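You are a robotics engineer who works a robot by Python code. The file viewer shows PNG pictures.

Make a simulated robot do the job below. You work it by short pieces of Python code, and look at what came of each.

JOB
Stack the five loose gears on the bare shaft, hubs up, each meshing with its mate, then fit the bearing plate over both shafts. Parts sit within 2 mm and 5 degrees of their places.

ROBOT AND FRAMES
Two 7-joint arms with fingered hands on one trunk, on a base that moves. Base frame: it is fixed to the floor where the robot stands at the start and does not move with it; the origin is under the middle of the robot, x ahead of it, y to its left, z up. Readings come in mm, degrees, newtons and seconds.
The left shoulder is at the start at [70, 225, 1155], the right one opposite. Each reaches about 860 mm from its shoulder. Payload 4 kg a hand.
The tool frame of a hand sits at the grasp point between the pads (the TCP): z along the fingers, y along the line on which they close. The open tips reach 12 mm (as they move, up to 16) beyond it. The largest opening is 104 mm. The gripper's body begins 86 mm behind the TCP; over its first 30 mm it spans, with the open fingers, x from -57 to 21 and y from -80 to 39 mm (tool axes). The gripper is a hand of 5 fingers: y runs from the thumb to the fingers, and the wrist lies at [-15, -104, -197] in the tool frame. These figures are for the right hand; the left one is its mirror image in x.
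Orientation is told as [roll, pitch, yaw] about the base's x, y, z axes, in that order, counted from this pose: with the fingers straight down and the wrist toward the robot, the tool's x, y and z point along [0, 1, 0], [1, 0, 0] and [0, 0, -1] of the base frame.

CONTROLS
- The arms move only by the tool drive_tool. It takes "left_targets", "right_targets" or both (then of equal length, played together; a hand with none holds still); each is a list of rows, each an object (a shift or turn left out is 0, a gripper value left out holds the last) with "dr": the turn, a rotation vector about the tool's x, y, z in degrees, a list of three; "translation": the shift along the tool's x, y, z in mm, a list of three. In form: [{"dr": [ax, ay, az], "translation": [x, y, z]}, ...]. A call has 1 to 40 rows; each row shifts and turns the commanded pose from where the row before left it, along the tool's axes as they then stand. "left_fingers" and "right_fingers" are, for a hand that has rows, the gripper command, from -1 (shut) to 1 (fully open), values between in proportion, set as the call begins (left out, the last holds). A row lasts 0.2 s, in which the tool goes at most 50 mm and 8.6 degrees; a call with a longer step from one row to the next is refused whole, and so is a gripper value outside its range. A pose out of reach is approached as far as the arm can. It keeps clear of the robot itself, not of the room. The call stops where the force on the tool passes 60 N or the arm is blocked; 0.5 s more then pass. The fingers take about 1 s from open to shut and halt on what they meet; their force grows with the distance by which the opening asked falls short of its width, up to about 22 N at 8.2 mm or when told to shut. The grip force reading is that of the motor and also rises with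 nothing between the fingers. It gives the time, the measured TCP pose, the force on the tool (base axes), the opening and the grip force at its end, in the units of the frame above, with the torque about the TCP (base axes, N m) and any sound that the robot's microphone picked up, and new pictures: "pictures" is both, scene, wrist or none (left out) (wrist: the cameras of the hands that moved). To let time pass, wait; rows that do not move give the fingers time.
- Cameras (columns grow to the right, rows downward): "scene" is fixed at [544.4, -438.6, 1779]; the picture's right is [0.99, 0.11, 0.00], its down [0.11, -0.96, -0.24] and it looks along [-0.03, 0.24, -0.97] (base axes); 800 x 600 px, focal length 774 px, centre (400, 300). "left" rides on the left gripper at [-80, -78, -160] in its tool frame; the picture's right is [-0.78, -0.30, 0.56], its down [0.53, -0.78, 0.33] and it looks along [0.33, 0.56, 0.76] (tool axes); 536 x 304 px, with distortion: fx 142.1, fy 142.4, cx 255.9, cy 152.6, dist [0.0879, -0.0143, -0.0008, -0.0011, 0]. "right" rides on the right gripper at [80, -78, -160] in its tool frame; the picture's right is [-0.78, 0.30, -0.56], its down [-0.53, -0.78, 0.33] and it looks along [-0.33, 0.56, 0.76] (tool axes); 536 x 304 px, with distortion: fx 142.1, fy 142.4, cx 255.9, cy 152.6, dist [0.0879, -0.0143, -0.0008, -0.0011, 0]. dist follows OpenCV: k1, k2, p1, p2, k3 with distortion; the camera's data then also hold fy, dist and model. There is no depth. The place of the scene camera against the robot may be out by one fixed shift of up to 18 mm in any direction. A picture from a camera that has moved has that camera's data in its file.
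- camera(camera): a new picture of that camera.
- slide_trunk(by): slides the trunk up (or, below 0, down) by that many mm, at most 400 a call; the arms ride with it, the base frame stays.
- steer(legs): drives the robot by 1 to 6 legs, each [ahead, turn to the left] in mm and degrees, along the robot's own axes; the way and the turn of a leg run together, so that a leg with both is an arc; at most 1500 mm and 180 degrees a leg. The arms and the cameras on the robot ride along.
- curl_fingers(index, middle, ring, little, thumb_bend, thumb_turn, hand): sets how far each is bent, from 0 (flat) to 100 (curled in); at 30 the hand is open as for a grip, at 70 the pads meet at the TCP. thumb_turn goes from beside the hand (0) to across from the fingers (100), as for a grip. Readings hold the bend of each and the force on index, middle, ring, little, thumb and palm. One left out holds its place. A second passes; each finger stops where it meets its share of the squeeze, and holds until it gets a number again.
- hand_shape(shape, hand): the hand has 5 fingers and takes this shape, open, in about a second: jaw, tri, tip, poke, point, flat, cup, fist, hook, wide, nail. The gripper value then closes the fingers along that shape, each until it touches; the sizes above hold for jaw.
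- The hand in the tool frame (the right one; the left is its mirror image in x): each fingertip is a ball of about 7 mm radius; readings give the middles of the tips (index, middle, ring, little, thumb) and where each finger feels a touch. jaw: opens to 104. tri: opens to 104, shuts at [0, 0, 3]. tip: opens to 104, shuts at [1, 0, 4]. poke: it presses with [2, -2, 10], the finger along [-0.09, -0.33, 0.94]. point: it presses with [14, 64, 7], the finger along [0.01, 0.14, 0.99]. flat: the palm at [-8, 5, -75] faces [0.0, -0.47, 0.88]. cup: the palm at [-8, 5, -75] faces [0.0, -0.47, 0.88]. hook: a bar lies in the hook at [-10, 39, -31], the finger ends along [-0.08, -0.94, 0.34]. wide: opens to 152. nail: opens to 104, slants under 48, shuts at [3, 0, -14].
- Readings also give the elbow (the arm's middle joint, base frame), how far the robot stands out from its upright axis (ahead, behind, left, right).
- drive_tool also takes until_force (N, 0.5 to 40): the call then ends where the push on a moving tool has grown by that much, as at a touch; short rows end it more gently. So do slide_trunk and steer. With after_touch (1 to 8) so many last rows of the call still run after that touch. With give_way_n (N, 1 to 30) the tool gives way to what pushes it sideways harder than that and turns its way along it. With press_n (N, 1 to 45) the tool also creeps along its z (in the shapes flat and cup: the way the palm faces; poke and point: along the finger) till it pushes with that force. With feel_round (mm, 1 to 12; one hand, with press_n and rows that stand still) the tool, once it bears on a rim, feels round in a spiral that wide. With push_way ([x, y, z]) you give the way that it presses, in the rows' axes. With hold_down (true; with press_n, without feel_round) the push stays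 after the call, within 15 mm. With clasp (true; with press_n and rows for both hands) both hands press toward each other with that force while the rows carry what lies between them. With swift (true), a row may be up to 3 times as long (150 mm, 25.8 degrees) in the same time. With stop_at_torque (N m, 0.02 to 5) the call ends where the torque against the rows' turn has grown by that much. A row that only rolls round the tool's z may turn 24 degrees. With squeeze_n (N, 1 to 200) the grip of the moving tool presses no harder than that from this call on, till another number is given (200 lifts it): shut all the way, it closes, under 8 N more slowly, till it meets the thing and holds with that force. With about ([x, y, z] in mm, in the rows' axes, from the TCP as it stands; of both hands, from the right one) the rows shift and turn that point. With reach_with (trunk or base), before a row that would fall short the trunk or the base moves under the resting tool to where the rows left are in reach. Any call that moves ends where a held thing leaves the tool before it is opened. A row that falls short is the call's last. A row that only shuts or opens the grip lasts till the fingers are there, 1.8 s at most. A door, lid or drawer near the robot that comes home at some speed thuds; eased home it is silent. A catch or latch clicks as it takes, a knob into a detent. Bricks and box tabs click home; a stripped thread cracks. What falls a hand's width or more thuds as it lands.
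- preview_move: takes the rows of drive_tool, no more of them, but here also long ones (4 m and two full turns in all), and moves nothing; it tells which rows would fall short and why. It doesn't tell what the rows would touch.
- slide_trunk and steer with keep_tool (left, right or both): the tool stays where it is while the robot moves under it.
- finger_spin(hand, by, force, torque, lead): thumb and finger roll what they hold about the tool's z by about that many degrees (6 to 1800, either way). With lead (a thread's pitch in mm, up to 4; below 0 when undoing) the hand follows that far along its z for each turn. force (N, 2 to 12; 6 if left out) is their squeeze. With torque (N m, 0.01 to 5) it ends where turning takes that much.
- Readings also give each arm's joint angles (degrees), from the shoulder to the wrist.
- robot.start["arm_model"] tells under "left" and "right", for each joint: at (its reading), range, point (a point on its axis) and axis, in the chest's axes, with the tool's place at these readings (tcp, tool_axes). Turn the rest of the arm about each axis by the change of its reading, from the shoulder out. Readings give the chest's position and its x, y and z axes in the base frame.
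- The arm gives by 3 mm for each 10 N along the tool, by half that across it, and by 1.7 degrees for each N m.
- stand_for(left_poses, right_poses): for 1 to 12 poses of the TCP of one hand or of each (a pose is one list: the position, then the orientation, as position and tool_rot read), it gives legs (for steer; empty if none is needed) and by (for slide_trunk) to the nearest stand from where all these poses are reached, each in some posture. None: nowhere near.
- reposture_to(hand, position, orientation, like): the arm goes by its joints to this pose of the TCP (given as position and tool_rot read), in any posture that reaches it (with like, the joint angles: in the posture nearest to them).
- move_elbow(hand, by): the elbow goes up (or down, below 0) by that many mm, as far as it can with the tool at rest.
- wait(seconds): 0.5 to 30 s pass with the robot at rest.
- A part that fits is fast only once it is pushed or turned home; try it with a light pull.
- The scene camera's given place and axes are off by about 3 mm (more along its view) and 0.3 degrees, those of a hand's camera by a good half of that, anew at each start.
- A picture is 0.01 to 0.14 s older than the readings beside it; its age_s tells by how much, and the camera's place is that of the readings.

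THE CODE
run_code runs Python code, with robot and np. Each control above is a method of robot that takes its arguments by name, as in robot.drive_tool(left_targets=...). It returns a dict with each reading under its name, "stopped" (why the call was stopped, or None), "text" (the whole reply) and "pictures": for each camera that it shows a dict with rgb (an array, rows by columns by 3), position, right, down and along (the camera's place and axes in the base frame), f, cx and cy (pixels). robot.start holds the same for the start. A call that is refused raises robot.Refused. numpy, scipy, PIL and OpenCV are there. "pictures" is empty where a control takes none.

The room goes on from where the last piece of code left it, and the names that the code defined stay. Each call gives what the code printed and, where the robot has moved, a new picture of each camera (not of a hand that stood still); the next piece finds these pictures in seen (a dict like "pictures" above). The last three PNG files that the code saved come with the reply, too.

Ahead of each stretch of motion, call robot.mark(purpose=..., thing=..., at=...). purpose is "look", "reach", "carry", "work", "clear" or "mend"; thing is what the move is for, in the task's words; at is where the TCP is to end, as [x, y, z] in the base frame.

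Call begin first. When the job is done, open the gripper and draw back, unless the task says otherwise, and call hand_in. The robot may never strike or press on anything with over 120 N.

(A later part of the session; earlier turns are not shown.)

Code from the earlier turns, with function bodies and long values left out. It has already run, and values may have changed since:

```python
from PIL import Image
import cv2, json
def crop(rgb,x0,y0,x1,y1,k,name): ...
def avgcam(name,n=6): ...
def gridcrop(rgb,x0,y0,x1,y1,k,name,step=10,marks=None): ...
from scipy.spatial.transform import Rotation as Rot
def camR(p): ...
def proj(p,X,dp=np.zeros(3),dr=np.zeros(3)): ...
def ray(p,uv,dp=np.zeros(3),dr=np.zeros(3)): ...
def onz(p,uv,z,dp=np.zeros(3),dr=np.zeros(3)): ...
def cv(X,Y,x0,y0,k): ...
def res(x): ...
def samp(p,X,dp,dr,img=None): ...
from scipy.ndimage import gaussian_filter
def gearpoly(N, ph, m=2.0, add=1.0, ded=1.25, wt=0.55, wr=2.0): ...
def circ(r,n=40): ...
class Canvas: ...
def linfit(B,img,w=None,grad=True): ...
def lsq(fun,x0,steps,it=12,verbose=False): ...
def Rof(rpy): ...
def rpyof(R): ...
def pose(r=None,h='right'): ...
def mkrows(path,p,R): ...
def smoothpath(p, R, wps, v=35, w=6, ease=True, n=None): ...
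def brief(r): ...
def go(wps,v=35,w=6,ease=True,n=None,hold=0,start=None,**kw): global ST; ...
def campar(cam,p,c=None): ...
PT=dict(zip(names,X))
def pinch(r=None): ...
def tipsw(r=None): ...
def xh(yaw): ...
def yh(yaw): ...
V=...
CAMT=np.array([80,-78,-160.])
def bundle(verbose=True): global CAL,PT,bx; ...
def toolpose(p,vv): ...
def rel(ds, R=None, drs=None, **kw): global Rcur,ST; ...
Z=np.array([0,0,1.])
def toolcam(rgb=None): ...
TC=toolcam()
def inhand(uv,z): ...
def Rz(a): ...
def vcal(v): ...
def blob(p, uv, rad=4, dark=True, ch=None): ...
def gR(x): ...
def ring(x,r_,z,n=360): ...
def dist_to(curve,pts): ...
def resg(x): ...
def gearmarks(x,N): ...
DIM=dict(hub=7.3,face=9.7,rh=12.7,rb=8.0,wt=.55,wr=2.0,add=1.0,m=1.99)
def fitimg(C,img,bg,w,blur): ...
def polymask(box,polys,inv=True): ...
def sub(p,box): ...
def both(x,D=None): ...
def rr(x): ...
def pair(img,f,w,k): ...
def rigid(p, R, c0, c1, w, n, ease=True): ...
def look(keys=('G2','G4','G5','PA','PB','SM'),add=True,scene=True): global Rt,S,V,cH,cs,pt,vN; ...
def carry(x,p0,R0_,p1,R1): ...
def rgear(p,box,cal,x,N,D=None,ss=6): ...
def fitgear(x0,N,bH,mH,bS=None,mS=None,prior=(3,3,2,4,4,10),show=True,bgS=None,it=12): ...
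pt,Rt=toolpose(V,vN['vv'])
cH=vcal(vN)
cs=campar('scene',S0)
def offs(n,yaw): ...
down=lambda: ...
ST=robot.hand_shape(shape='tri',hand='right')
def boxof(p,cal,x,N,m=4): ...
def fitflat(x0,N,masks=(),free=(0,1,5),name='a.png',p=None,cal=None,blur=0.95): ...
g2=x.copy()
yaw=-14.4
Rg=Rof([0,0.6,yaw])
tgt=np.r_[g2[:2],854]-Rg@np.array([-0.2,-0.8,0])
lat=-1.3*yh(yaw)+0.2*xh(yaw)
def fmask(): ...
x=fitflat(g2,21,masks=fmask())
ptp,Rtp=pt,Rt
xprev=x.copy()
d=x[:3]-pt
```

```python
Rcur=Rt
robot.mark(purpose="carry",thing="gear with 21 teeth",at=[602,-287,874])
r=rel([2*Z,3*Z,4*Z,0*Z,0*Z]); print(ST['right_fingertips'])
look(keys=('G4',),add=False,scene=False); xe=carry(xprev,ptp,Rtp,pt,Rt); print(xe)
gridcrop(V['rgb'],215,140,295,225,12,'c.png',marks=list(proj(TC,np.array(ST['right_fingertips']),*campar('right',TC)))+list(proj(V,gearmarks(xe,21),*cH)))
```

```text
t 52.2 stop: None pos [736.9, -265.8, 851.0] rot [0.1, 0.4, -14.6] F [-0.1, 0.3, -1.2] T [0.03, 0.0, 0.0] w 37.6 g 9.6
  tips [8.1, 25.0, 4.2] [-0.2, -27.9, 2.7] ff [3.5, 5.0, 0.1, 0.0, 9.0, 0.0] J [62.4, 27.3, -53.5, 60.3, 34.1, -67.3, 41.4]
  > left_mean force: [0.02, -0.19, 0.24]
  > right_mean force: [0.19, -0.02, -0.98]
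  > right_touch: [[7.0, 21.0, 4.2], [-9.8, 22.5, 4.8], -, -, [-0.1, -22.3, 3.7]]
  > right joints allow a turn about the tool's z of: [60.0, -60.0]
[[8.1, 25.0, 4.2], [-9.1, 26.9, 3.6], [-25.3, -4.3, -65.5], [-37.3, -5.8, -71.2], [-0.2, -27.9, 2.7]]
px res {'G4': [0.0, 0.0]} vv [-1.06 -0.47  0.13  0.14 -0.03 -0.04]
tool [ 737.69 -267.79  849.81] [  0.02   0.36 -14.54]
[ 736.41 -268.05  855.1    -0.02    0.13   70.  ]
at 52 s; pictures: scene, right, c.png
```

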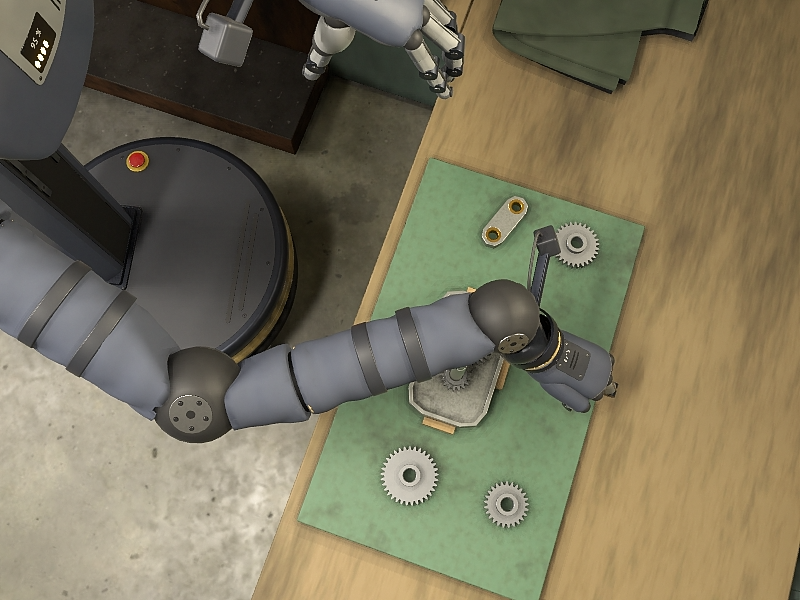

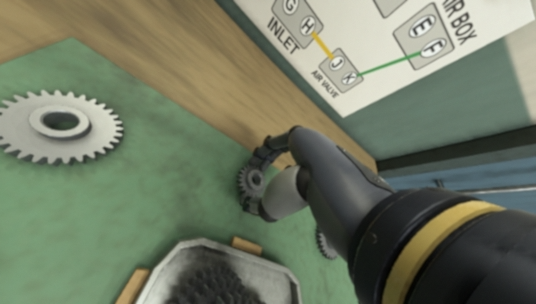

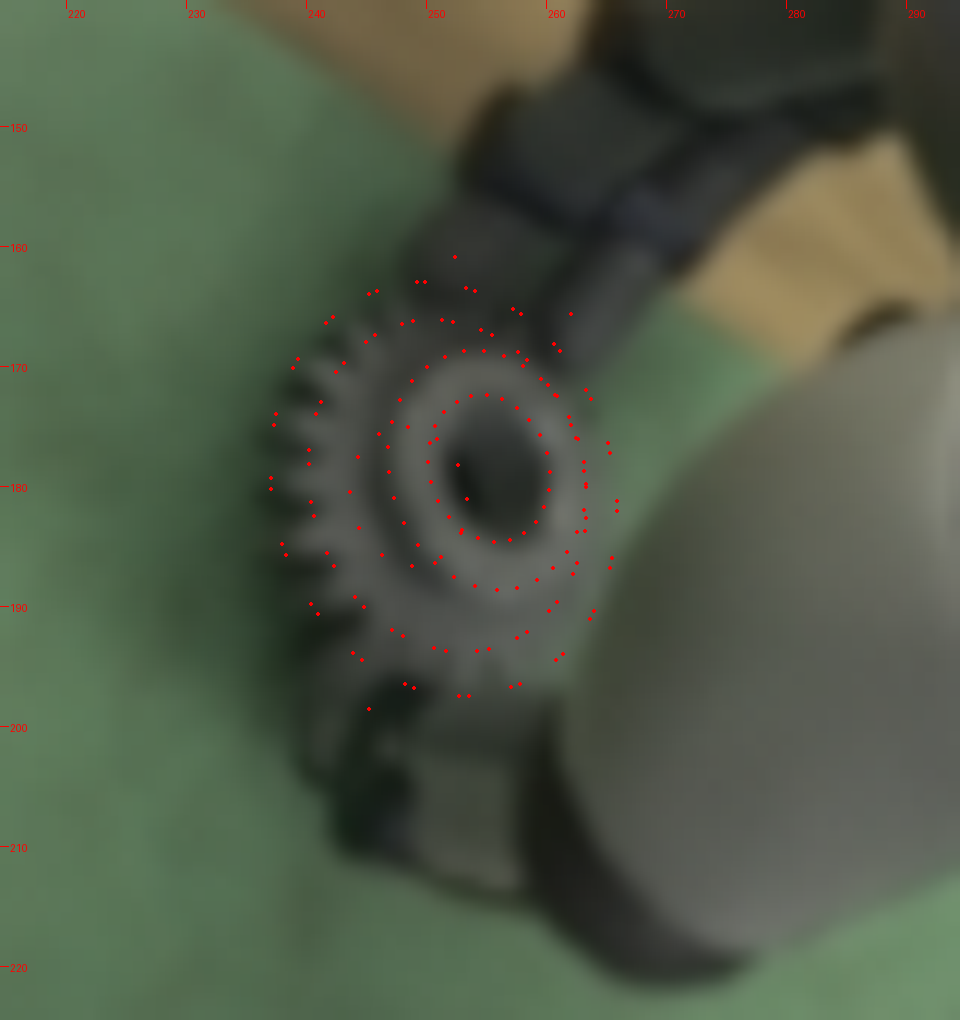

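```python
Va=V
ST=robot.wait(seconds=1.5); brief(ST); print(ST['right_fingertips'])
look(keys=('G4',),add=False,scene=False)
x=fitflat(xe,21,masks=fmask(),free=(0,1,3,4,5))
def big(p,box=(228,155,278,208),k=12,g=2.0): return cv2.resize(np.clip(sub(p,box)*g,0,255).astype(np.uint8),None,fx=k,fy=k,interpolation=cv2.INTER_CUBIC)
Image.fromarray(np.hstack([big(Va),big(V)])).save('c.png')
print(np.abs(sub(V,(235,160,270,200)).astype(float)-sub(Va,(235,160,270,200))).mean())
```

```text
t 53.7 stop: None pos [736.9, -265.6, 850.6] rot [0.1, 0.4, -14.5] F [0.9, -0.2, -1.5] T [0.02, 0.0, 0.03] w 37.6 g 9.1
  tips [8.1, 25.0, 4.2] [-0.2, -27.9, 2.7] ff [3.5, 4.9, 0.0, 0.0, 9.1, 0.0] J [62.4, 27.3, -53.5, 60.3, 34.1, -67.3, 41.4]
  > left_mean force: [-0.18, -0.14, 0.02]
  > right_mean force: [-0.18, -0.01, -1.26]
  > right_touch: [[6.8, 20.8, 4.7], [-9.8, 21.9, 4.4], -, -, [0.5, -22.4, 3.9]]
[[8.1, 25.0, 4.2], [-9.1, 26.9, 3.6], [-25.3, -4.3, -65.5], [-37.3, -5.8, -71.2], [-0.2, -27.9, 2.7]]
px res {'G4': [0.0, 0.0]} vv [-1.08 -0.61  0.08  0.11 -0.02 -0.01]
tool [ 737.83 -267.69  849.46] [  0.01   0.37 -14.48]
fit [ 736.1  -268.42  855.1     5.46    1.53   68.77] rms 7.749727724998576
0.6338095238095238
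at 54 s; pictures: scene, a.png, c.png
```

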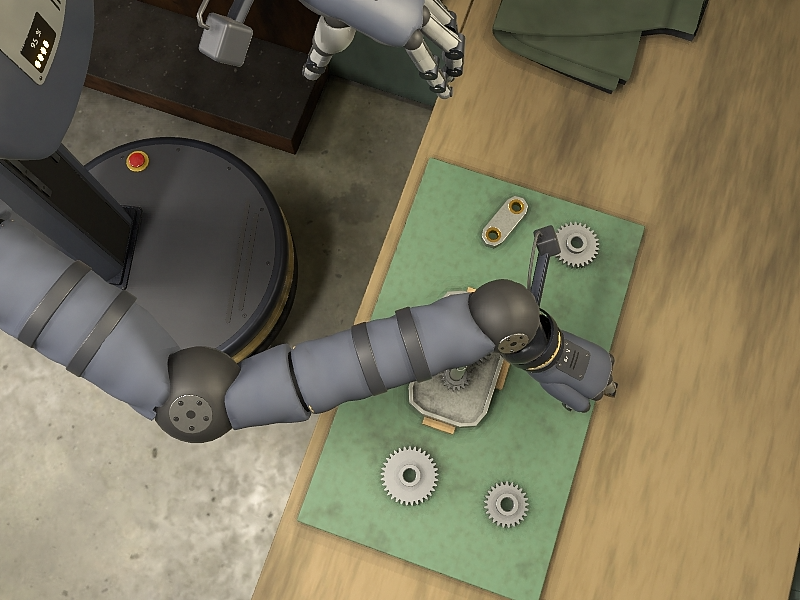

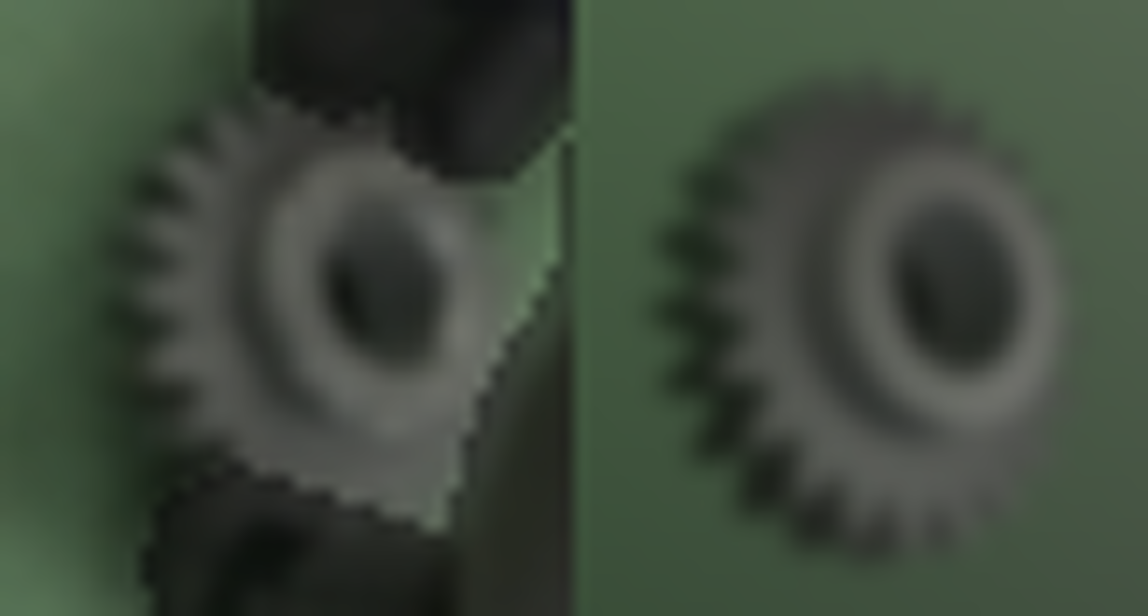

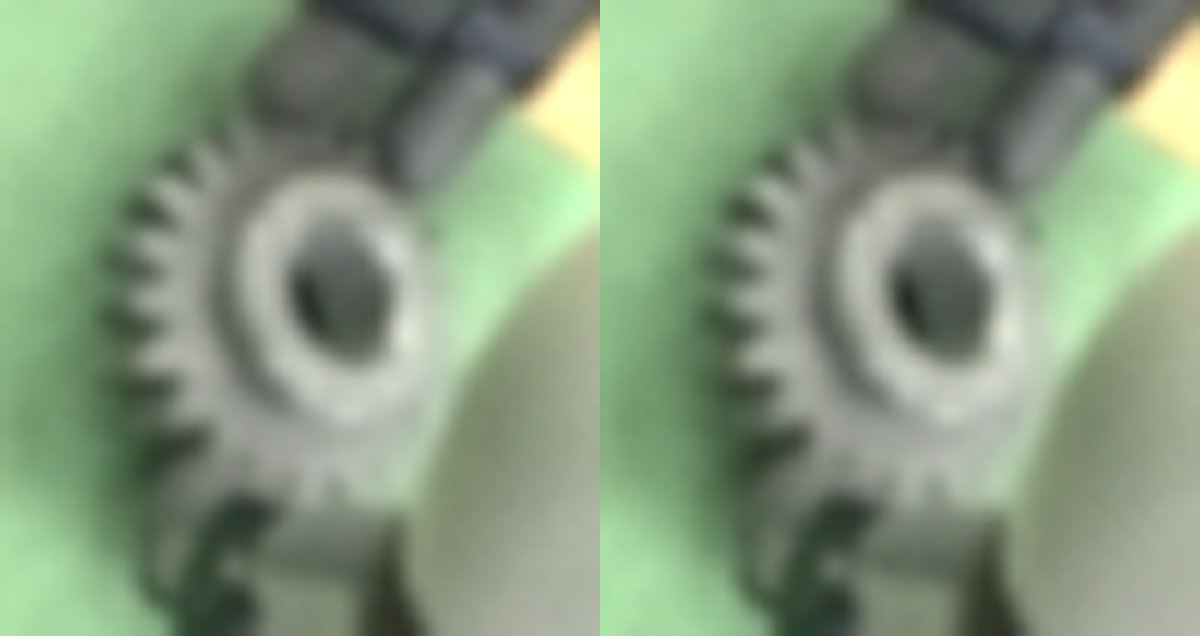

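```python
ptp,Rtp=pt,Rt; xprev=x.copy(); xprev[3:5]*=0.6
def goalpose(x,p,R,ctop,phase):
    # tool pose that makes the gear level, hub-top centre at ctop, tooth at phase
    Q=Rz(phase)@gR(x).T
    return np.array(ctop)+Q@(p-x[:3]),Q@R
PH=77.2
tg,Rg=goalpose(xprev,pt,Rt,np.r_[PT['SB'][:2],969],PH); print(tg,rpyof(Rg))
r=go([(pt+[0,0,25],Rt),(pt+[-35,-6,100],Rof([-1.5,0,-11])),(tg+[30,4,12],Rg),(tg,Rg)],v=24,start=(pt,Rt),hold=2); print(ST['right_fingertips'])
Rcur=Rg
look(keys=('G4','G5','PA','PB','SM'),add=False); xe=carry(xprev,ptp,Rtp,pt,Rt); print(xe)
gridcrop(V['rgb'],195,140,295,225,12,'a.png',marks=list(proj(V,gearmarks(xe,21),*cH)))
gridcrop(S['rgb'],425,310,515,400,10,'b.png',marks=list(proj(S,gearmarks(xe,21),*cs)))
```

```text
[ 604.39 -286.59  963.36] [-2.93 -1.34 -6.03]
t 56.6 stop: None pos [603.3, -285.0, 964.5] rot [-2.8, -1.5, -6.0] F [-0.1, 0.0, -1.0] T [-0.01, 0.03, 0.0] w 37.2 g 9.1
  tips [8.1, 25.0, 4.2] [-0.2, -27.9, 2.7] ff [4.0, 4.4, 0.0, 0.0, 9.0, 0.0] J [59.3, 49.4, -47.1, 103.7, 44.1, -86.9, 43.8]
  > left_mean force: [-0.05, 0.08, 0.42]
  > right_mean force: [-0.35, 0.01, -1.12]
  > right_touch: [[6.5, 20.2, 3.8], [-9.3, 22.4, 4.4], -, -, [0.2, -20.8, 3.0]]
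  > right joints allow a turn about the tool's z of: [150.0, -150.0]
[[8.1, 25.0, 4.2], [-9.1, 26.9, 3.6], [-25.4, -4.5, -65.9], [-37.3, -5.8, -71.2], [-0.2, -27.9, 2.7]]
px res {'G4': [-0.1, 0.1], 'G5': [-0.0, -0.1], 'PA': [0.0, -0.1], 'PB': [-0.0, -0.0], 'SM': [0.1, 0.2]} vv [-0.43 -0.5   0.86 -0.02  0.05 -0.06]
tool [ 603.43 -286.63  963.49] [-2.87 -1.52 -5.93]
[ 601.67 -287.31  969.13    0.04   -0.19   77.3 ]
at 57 s; pictures: scene, right, a.png, b.png
```

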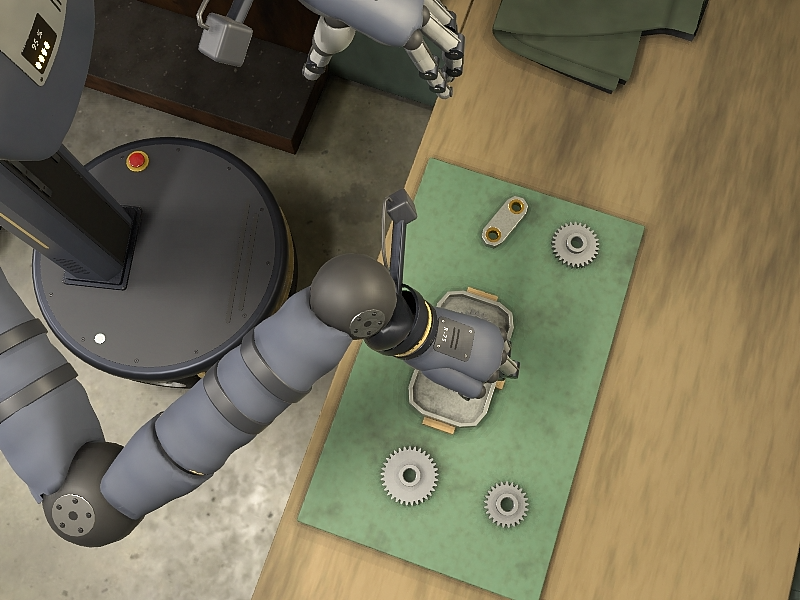

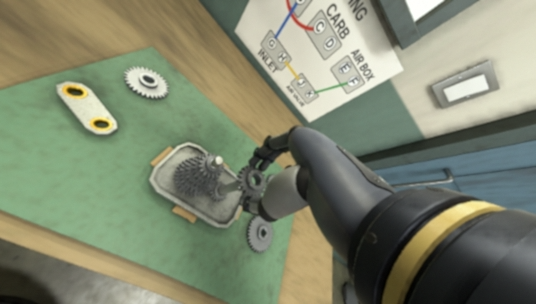

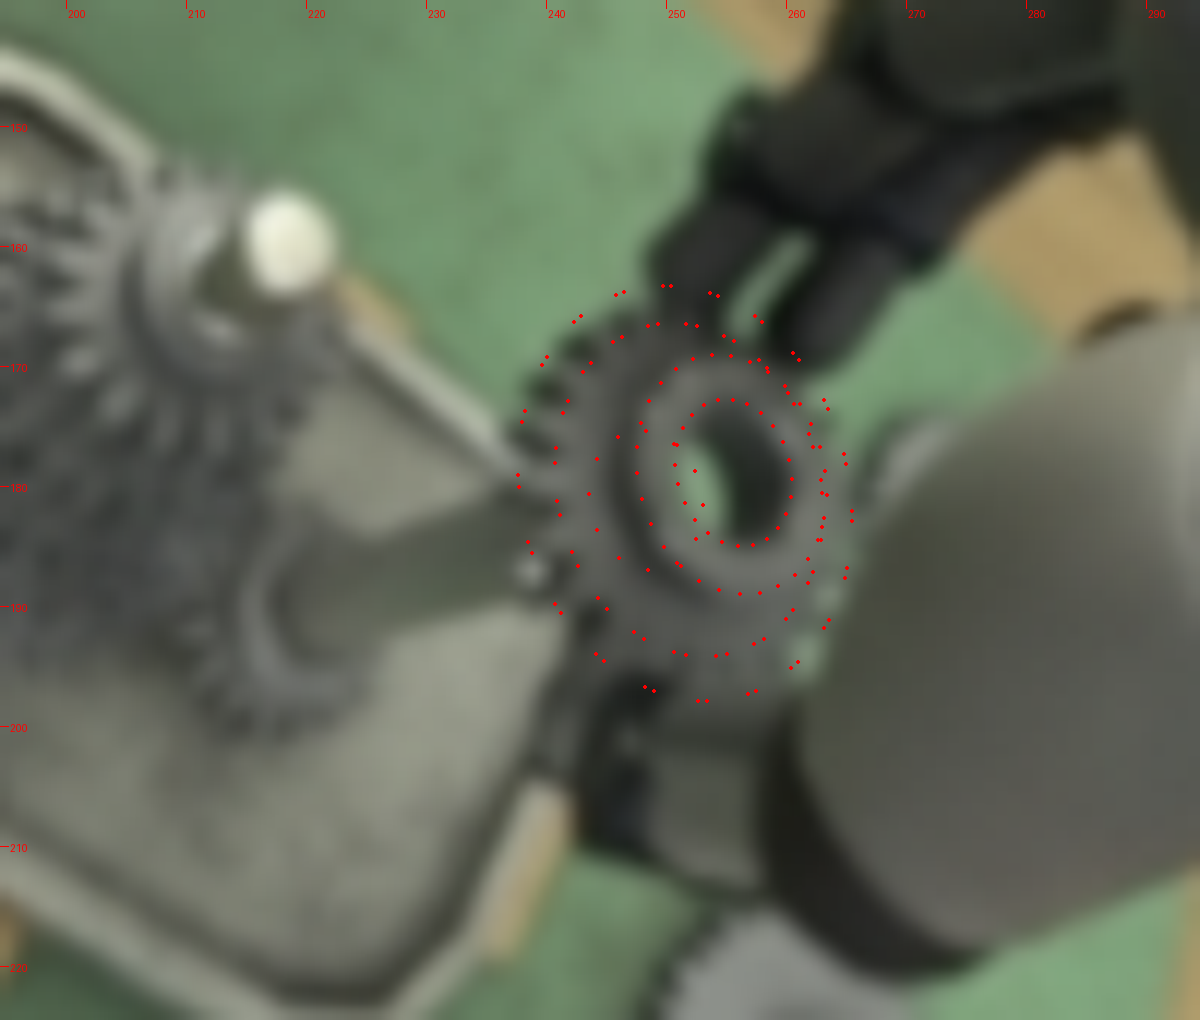

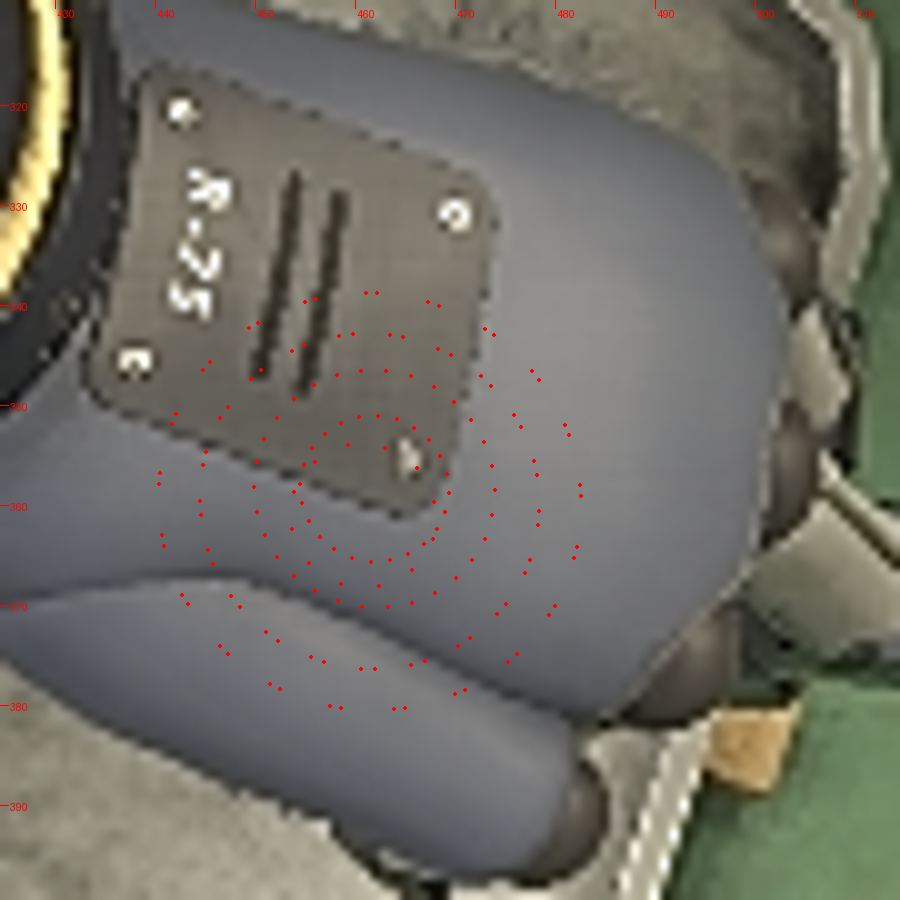

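```python
cal=campar('right',Va); x40=np.r_[PT['G4'],0,0,80.9]; box=boxof(Va,cal,x40,29); w=np.ones((box[3]-box[1],box[2]-box[0]))
keys=['hub','face','rh','rb','thru','m','wt','wr']
def f(y):
    D=dict(DIM); D.update(zip(keys,y[3:])); x=x40.copy(); x[[0,1,5]]=y[:3]; return fitimg(rgear(Va,box,cal,x,29,D,ss=4),sub(Va,box),None,w,0.95)
y,e=lsq(lambda y:f(y)[0],np.r_[x40[[0,1,5]],[DIM[k] for k in keys]],[.2,.2,.4,.4,.5,.2,.2,.7,.01,.1,.1]); print(dict(zip(keys,y[3:].round(2))),y[:3],e)
Image.fromarray(np.vstack([cv2.resize(a.clip(0,255).astype(np.uint8),None,fx=7,fy=7,interpolation=cv2.INTER_CUBIC) for a in (sub(Va,box),f(y)[1])])).save('b.png')
x=fitgear(xe,21,boxof(V,cH,xe,21,2),fmask()+[[(225,182),(238,180),(241,186),(240,192),(225,194)]],prior=(3,3,.4,5,5,10))
print('bottom centre - shaft',x[:3]-17*gR(x)[:,2]-PT['SB'])
```

```text
{'hub': np.float64(7.61), 'face': np.float64(12.63), 'rh': np.float64(13.22), 'rb': np.float64(7.91), 'thru': np.float64(20.84), 'm': np.float64(1.99), 'wt': np.float64(0.88), 'wr': np.float64(2.06)} [743.7  -97.58  80.93] 10.249282599981465
gear [ 602.11 -288.98  968.75   -1.19   -0.84   74.81] rms 1.5134808122931331
bottom centre - shaft [-0.28 -2.07  6.02]
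at 57 s; pictures: b.png, a.png
```

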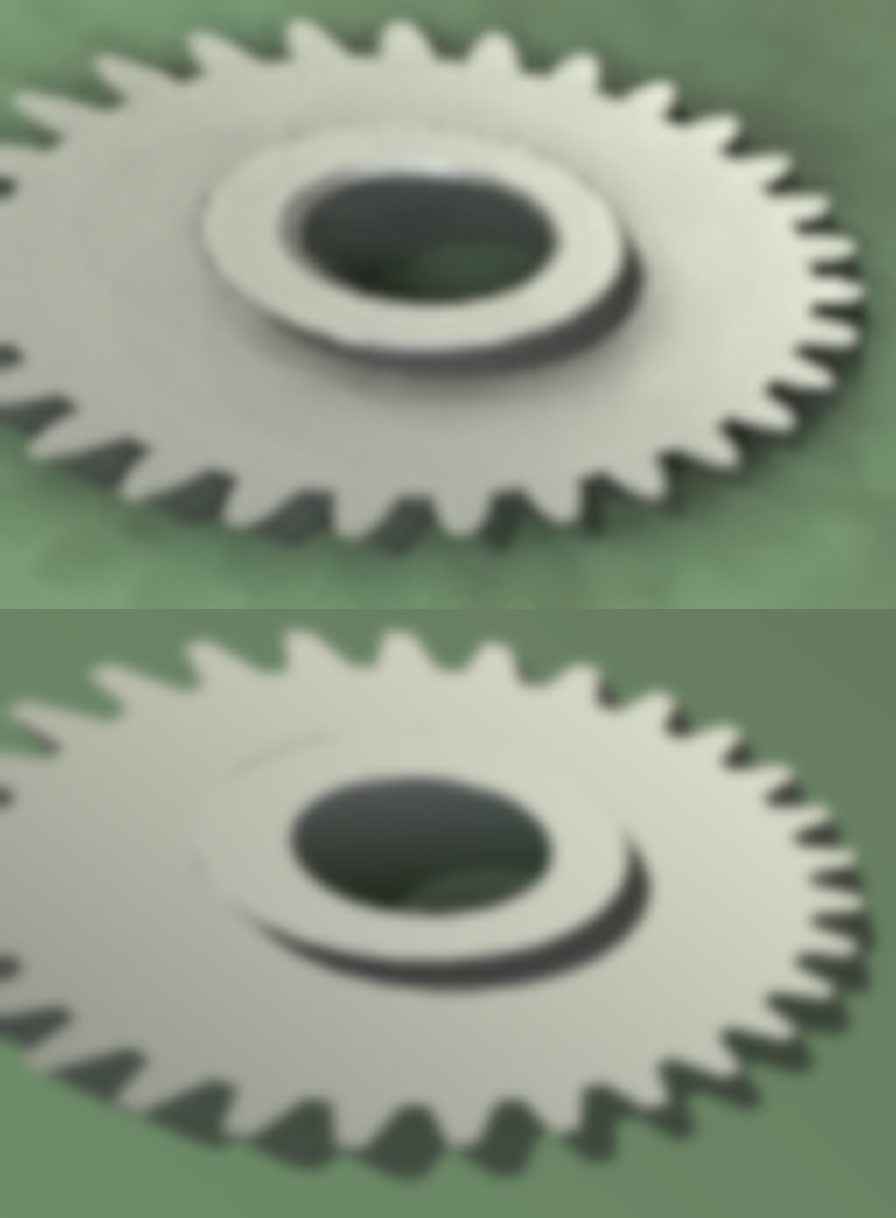

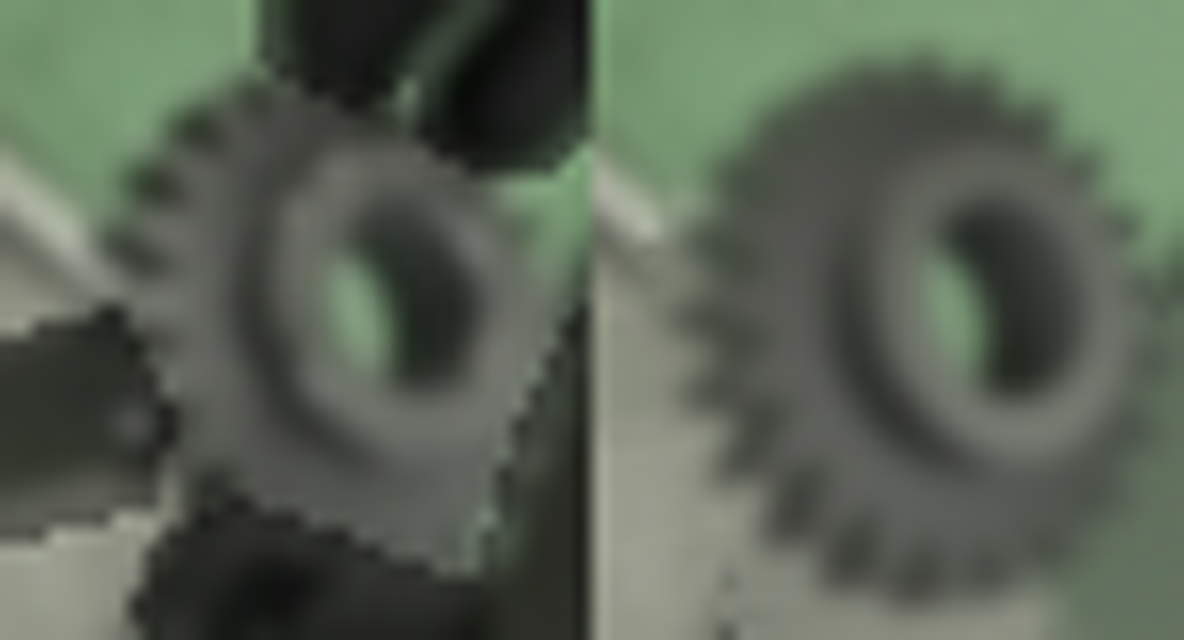

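```python
def fithub(x0,N,free=(0,1,3,4),extra_masks=(),name='a.png',rad=16.5):
    box=boxof(V,cH,x0,15,3); img=sub(V,box); free=list(free)
    hull=cv2.convexHull(proj(V,np.vstack([ring(x0,rad,-7.5,40),ring(x0,13.3,0,40)]),*cH).astype(np.float32))[:,0]
    w=polymask(box,[hull],False)*polymask(box,fmask()+list(extra_masks))
    def f(y):
        x=x0.copy(); x[free]=y; return fitimg(rgear(V,box,cH,x,40),img,None,w,0.95)
    y,e=lsq(lambda y:f(y)[0],x0[free],np.array([.25,.25,.5,1.2,1.2,1])[free]); x=x0.copy(); x[free]=y; print('hub fit',x,'rms',e)
    Image.fromarray(pair(img*1.0,f(y)[1]*(0.6+0.4*w[...,None]),w,int(600/(box[2]-box[0])))).save(name); return x
def phase(x,N,a0,a1,p=None,cal=None,zf=-7.5,show=None):
    # tooth angle from the bright tooth tops between the angles a0..a1 (base frame, deg)
    p=V if p is None else p; cal=cH if cal is None else cal
    a=np.radians(np.arange(a0,a1,0.25)); Rl=Rot.from_rotvec([x[3],x[4],0],degrees=True).as_matrix(); out=[]
    g=p['rgb'].astype(float); g=(g[...,0]+g[...,2])/2
    for r_ in N*0.995+np.array([-1.5,-0.75,0,0.75]):
        v=samp(p,np.c_[r_*np.cos(a),r_*np.sin(a),0*a+zf]@Rl.T+x[:3],*cal,g); v=v-gaussian_filter(v,360/N/0.25*0.5)
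        F=np.mean(v*np.hanning(len(a))**.5*np.exp(-1j*N*a)); ph=np.degrees(-np.angle(F))/N; per=360/N
        out.append((round(ph+per*np.round((x[5]-ph)/per),2),round(abs(F),1)))
    return out
DIM['thru']=15.2
x=fithub(xe,21,free=(0,1)); x2=fithub(xe,21,name='b.png')
for q in (xe,x,x2): print(q[:3]-17*gR(q)[:,2]-PT['SB'],phase(q,21,25,85),phase(q,21,60,140))
```

```text
hub fit [ 601.77 -288.52  969.13    0.04   -0.19   77.3 ] rms 4.3196555992099075
hub fit [ 601.73 -288.49  969.13   -1.74   -0.31   77.3 ] rms 4.278219297221658
[-0.91 -0.03  6.39] [(np.float64(72.82), np.float64(2.4)), (np.float64(72.84), np.float64(2.5)), (np.float64(73.29), np.float64(2.5)), (np.float64(73.79), np.float64(2.0))] [(np.float64(75.86), np.float64(4.4)), (np.float64(75.87), np.float64(4.7)), (np.float64(75.9), np.float64(4.6)), (np.float64(75.59), np.float64(4.1))]
[-0.81 -1.24  6.39] [(np.float64(74.26), np.float64(2.0)), (np.float64(74.47), np.float64(2.4)), (np.float64(74.45), np.float64(2.7)), (np.float64(74.76), np.float64(2.8))] [(np.float64(75.24), np.float64(3.4)), (np.float64(75.4), np.float64(4.3)), (np.float64(75.53), np.float64(5.0)), (np.float64(75.62), np.float64(4.8))]
[-0.81 -1.74  6.4 ] [(np.float64(73.62), np.float64(2.0)), (np.float64(73.83), np.float64(2.5)), (np.float64(73.81), np.float64(2.8)), (np.float64(74.05), np.float64(2.9))] [(np.float64(74.58), np.float64(3.5)), (np.float64(74.73), np.float64(4.4)), (np.float64(74.83), np.float64(5.0)), (np.float64(74.91), np.float64(4.7))]
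at 57 s; pictures: a.png, b.png
```

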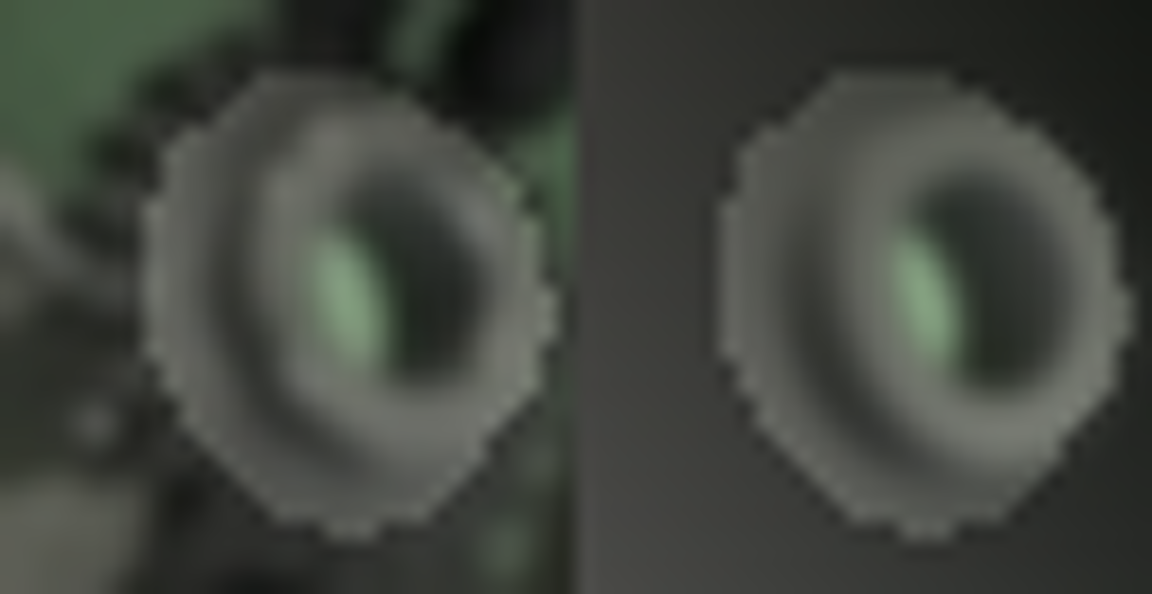

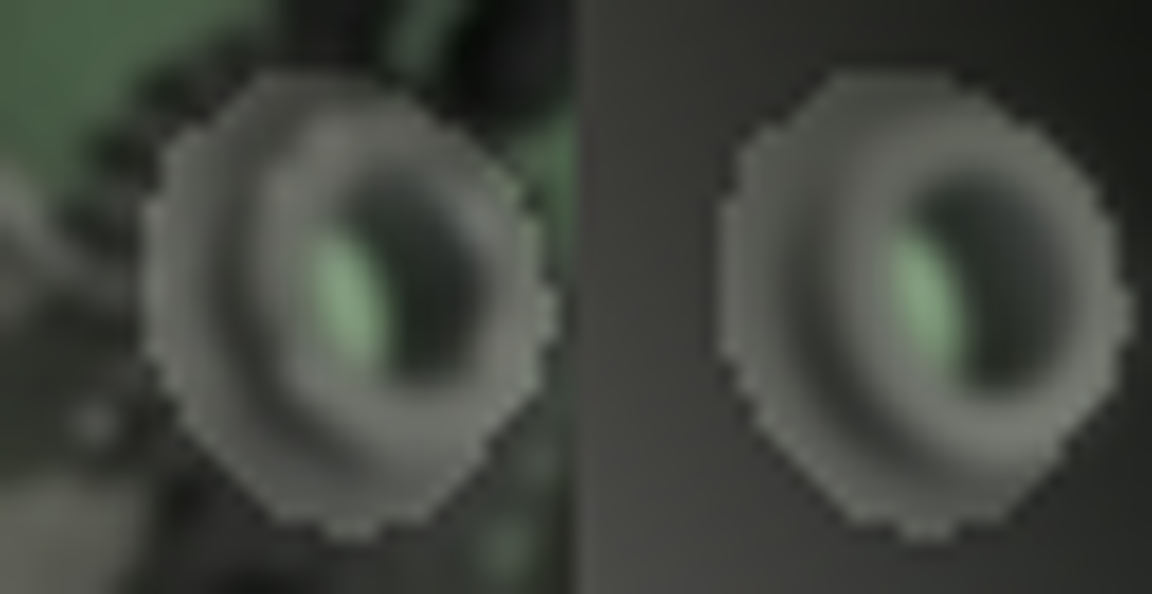

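```python
xprev=np.r_[601.75,-288.15,969.13,-0.4,-0.2,75.0]; ptp,Rtp=pt,Rt; Rcur=Rt
cb=xprev[:3]-17*gR(xprev)[:,2]
ds,drs=rigid(pt,Rt,cb,np.r_[PT['SB'][:2],cb[2]-4],np.array([0.4,0.2,2.2]),2,False)
r=rel(list(ds)+[-3*Z]*12,drs=list(drs)+[0*Z]*12,until_force=4)
look(keys=('G4','PA','PB','SM'),add=False,scene=False); xe=carry(xprev,ptp,Rtp,pt,Rt); print(xe,phase(xe,21,25,85),phase(xe,21,60,140))
gridcrop(np.clip(V['rgb']*1.5,0,255).astype(np.uint8),195,135,295,225,12,'a.png',marks=list(proj(V,gearmarks(xe,21),*cH)))
```

```text
t 59.9 stop: None pos [603.4, -285.4, 923.7] rot [-2.4, -1.2, -4.0] F [-0.3, 1.1, -1.2] T [0.01, 0.01, -0.02] w 37.0 g 9.1
  tips [8.1, 25.0, 4.2] [-0.2, -27.9, 2.7] ff [3.7, 4.0, 0.0, 0.1, 9.3, 0.1] J [54.9, 50.4, -48.9, 103.0, 42.7, -80.2, 43.5]
  > right_touch: [[7.3, 21.5, 3.9], [-9.4, 22.0, 3.5], -, -, [-0.3, -22.3, 2.7]]
  > right joints allow a turn about the tool's z of: [150.0, -150.0]
px res {'G4': [0.0, 0.1], 'PA': [-0.0, -0.1], 'PB': [0.0, -0.0], 'SM': [0.0, 0.0]} vv [-0.2  -0.26  1.12  0.12 -0.01 -0.11]
tool [ 603.76 -285.4   923.5 ] [-2.35 -1.27 -3.97]
[ 602.15 -287.03  929.14    0.14   -0.     76.97] [(np.float64(75.68), np.float64(2.3)), (np.float64(75.94), np.float64(2.4)), (np.float64(75.87), np.float64(2.4)), (np.float64(76.19), np.float64(1.9))] [(np.float64(77.71), np.float64(3.4)), (np.float64(77.87), np.float64(4.0)), (np.float64(77.87), np.float64(4.2)), (np.float64(77.89), np.float64(4.0))]
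at 60 s; pictures: scene, right, a.png
```

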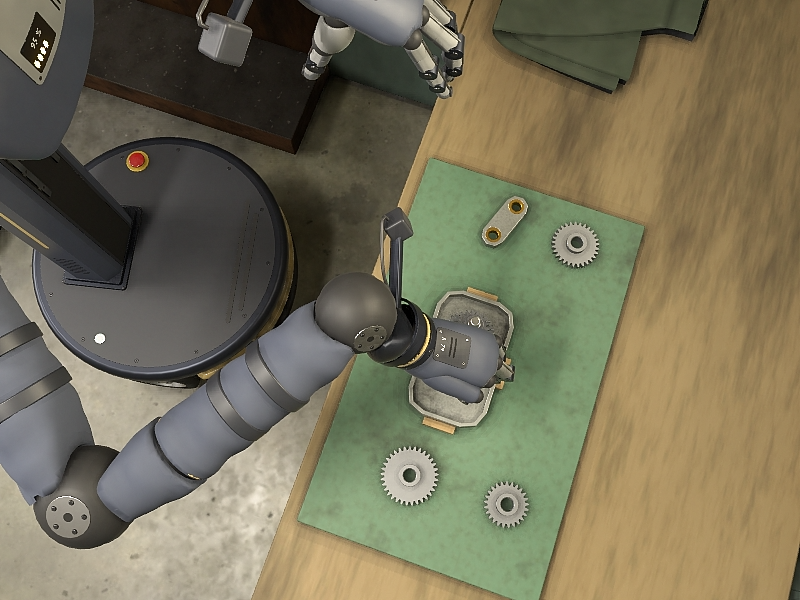

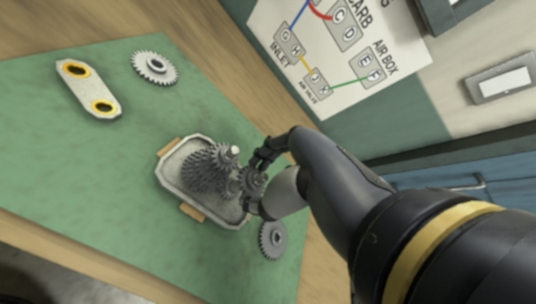

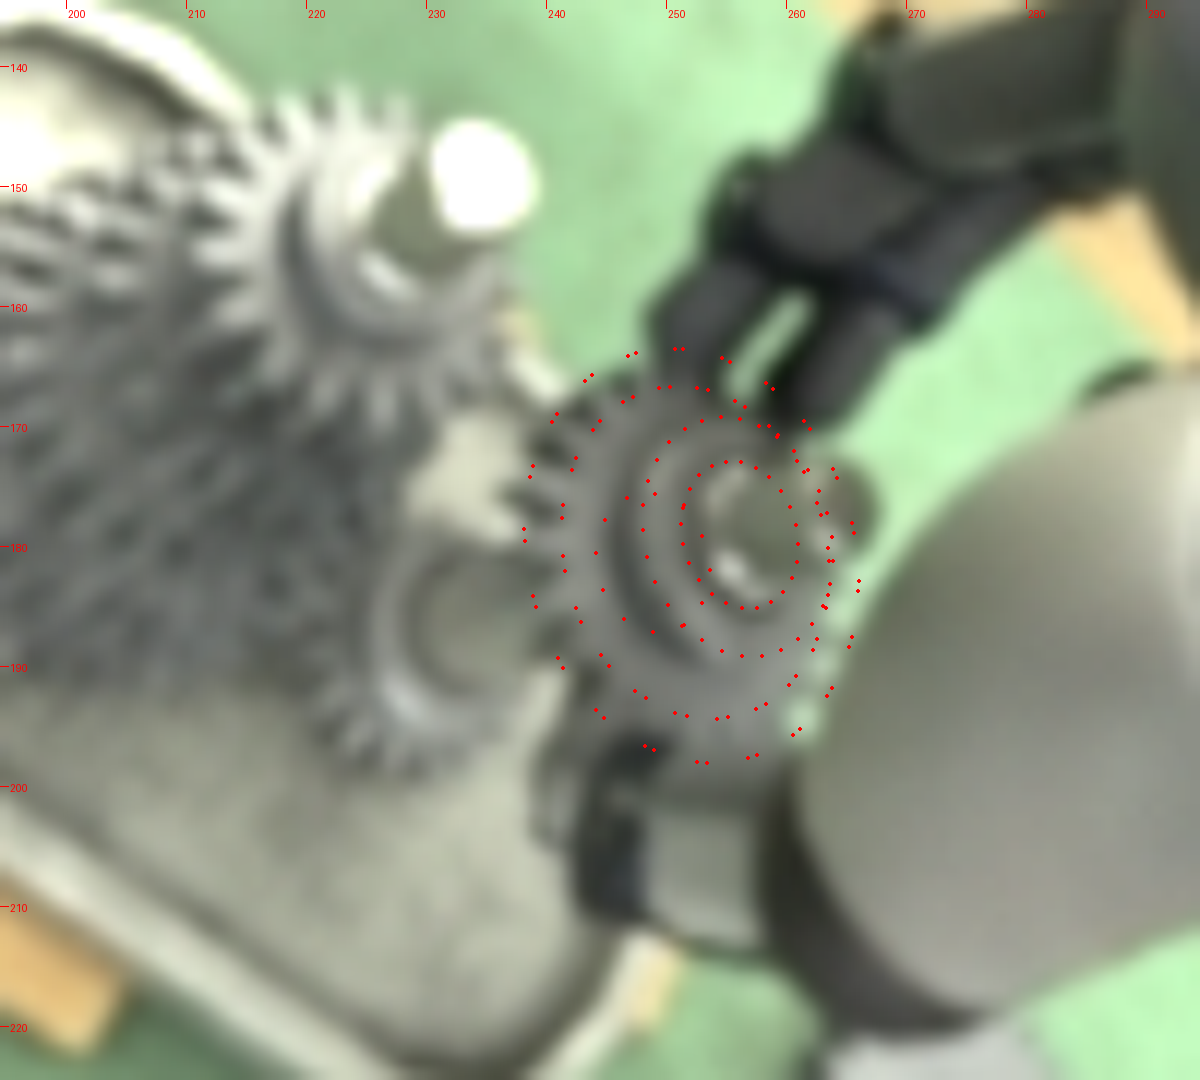

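```python
Rcur=Rt
r=rel([np.array([0.2,0.1,-4])]+[-5*Z]*5+[-3*Z]*2+[-1.5*Z]*13,until_force=5)
look(keys=('G4','PA','PB','SM'),add=False,scene=False); xe=carry(xprev,ptp,Rtp,pt,Rt); print(xe,phase(xe,21,25,85),phase(xe,21,60,140))
gridcrop(np.clip(V['rgb']*1.5,0,255).astype(np.uint8),205,115,305,215,11,'a.png',marks=list(proj(V,gearmarks(xe,21),*cH)))
```

```text
t 64.7 stop: stopped in row 21 (right hand): the force on the tool changed by as much as was asked; the commanded pose now lies on the row's line, as far along as the tool got pos [602.0, -285.1, 874.0] rot [-2.4, -1.3, -4.0] F [0.6, 0.2, 2.0] T [0.01, 0.01, 0.02] w 33.9 g 8.7
  tips [8.1, 24.3, 3.3] [0.6, -26.0, 3.0] ff [3.8, 5.4, 0.1, 0.0, 9.2, 0.0] J [49.7, 49.9, -50.2, 101.3, 38.4, -74.6, 44.7]
  > right_touch: [[7.3, 19.9, 3.8], [-9.1, 22.0, 4.3], -, -, [-1.6, -22.8, 3.3]]
  > right joints allow a turn about the tool's z of: [150.0, -150.0]
  > stopped in row 21 (right hand): the force on the tool changed by as much as was asked; the commanded pose now lies on the row's line, as far along as the tool got
px res {'G4': [0.2, -0.2], 'PA': [-0.1, 0.1], 'PB': [0.1, -0.0], 'SM': [-0.1, 0.0]} vv [-0.84  0.12  0.06  0.01  0.06 -0.06]
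tool [ 603.65 -285.06  874.26] [-2.41 -1.43 -4.03]
[ 602.02 -286.68  879.89    0.08   -0.16   76.91] [(np.float64(76.73), np.float64(0.6)), (np.float64(77.58), np.float64(0.7)), (np.float64(78.18), np.float64(0.6)), (np.float64(78.38), np.float64(0.5))] [(np.float64(78.84), np.float64(1.6)), (np.float64(79.44), np.float64(1.6)), (np.float64(80.26), np.float64(1.5)), (np.float64(80.96), np.float64(1.3))]
at 65 s; pictures: scene, right, a.png
```

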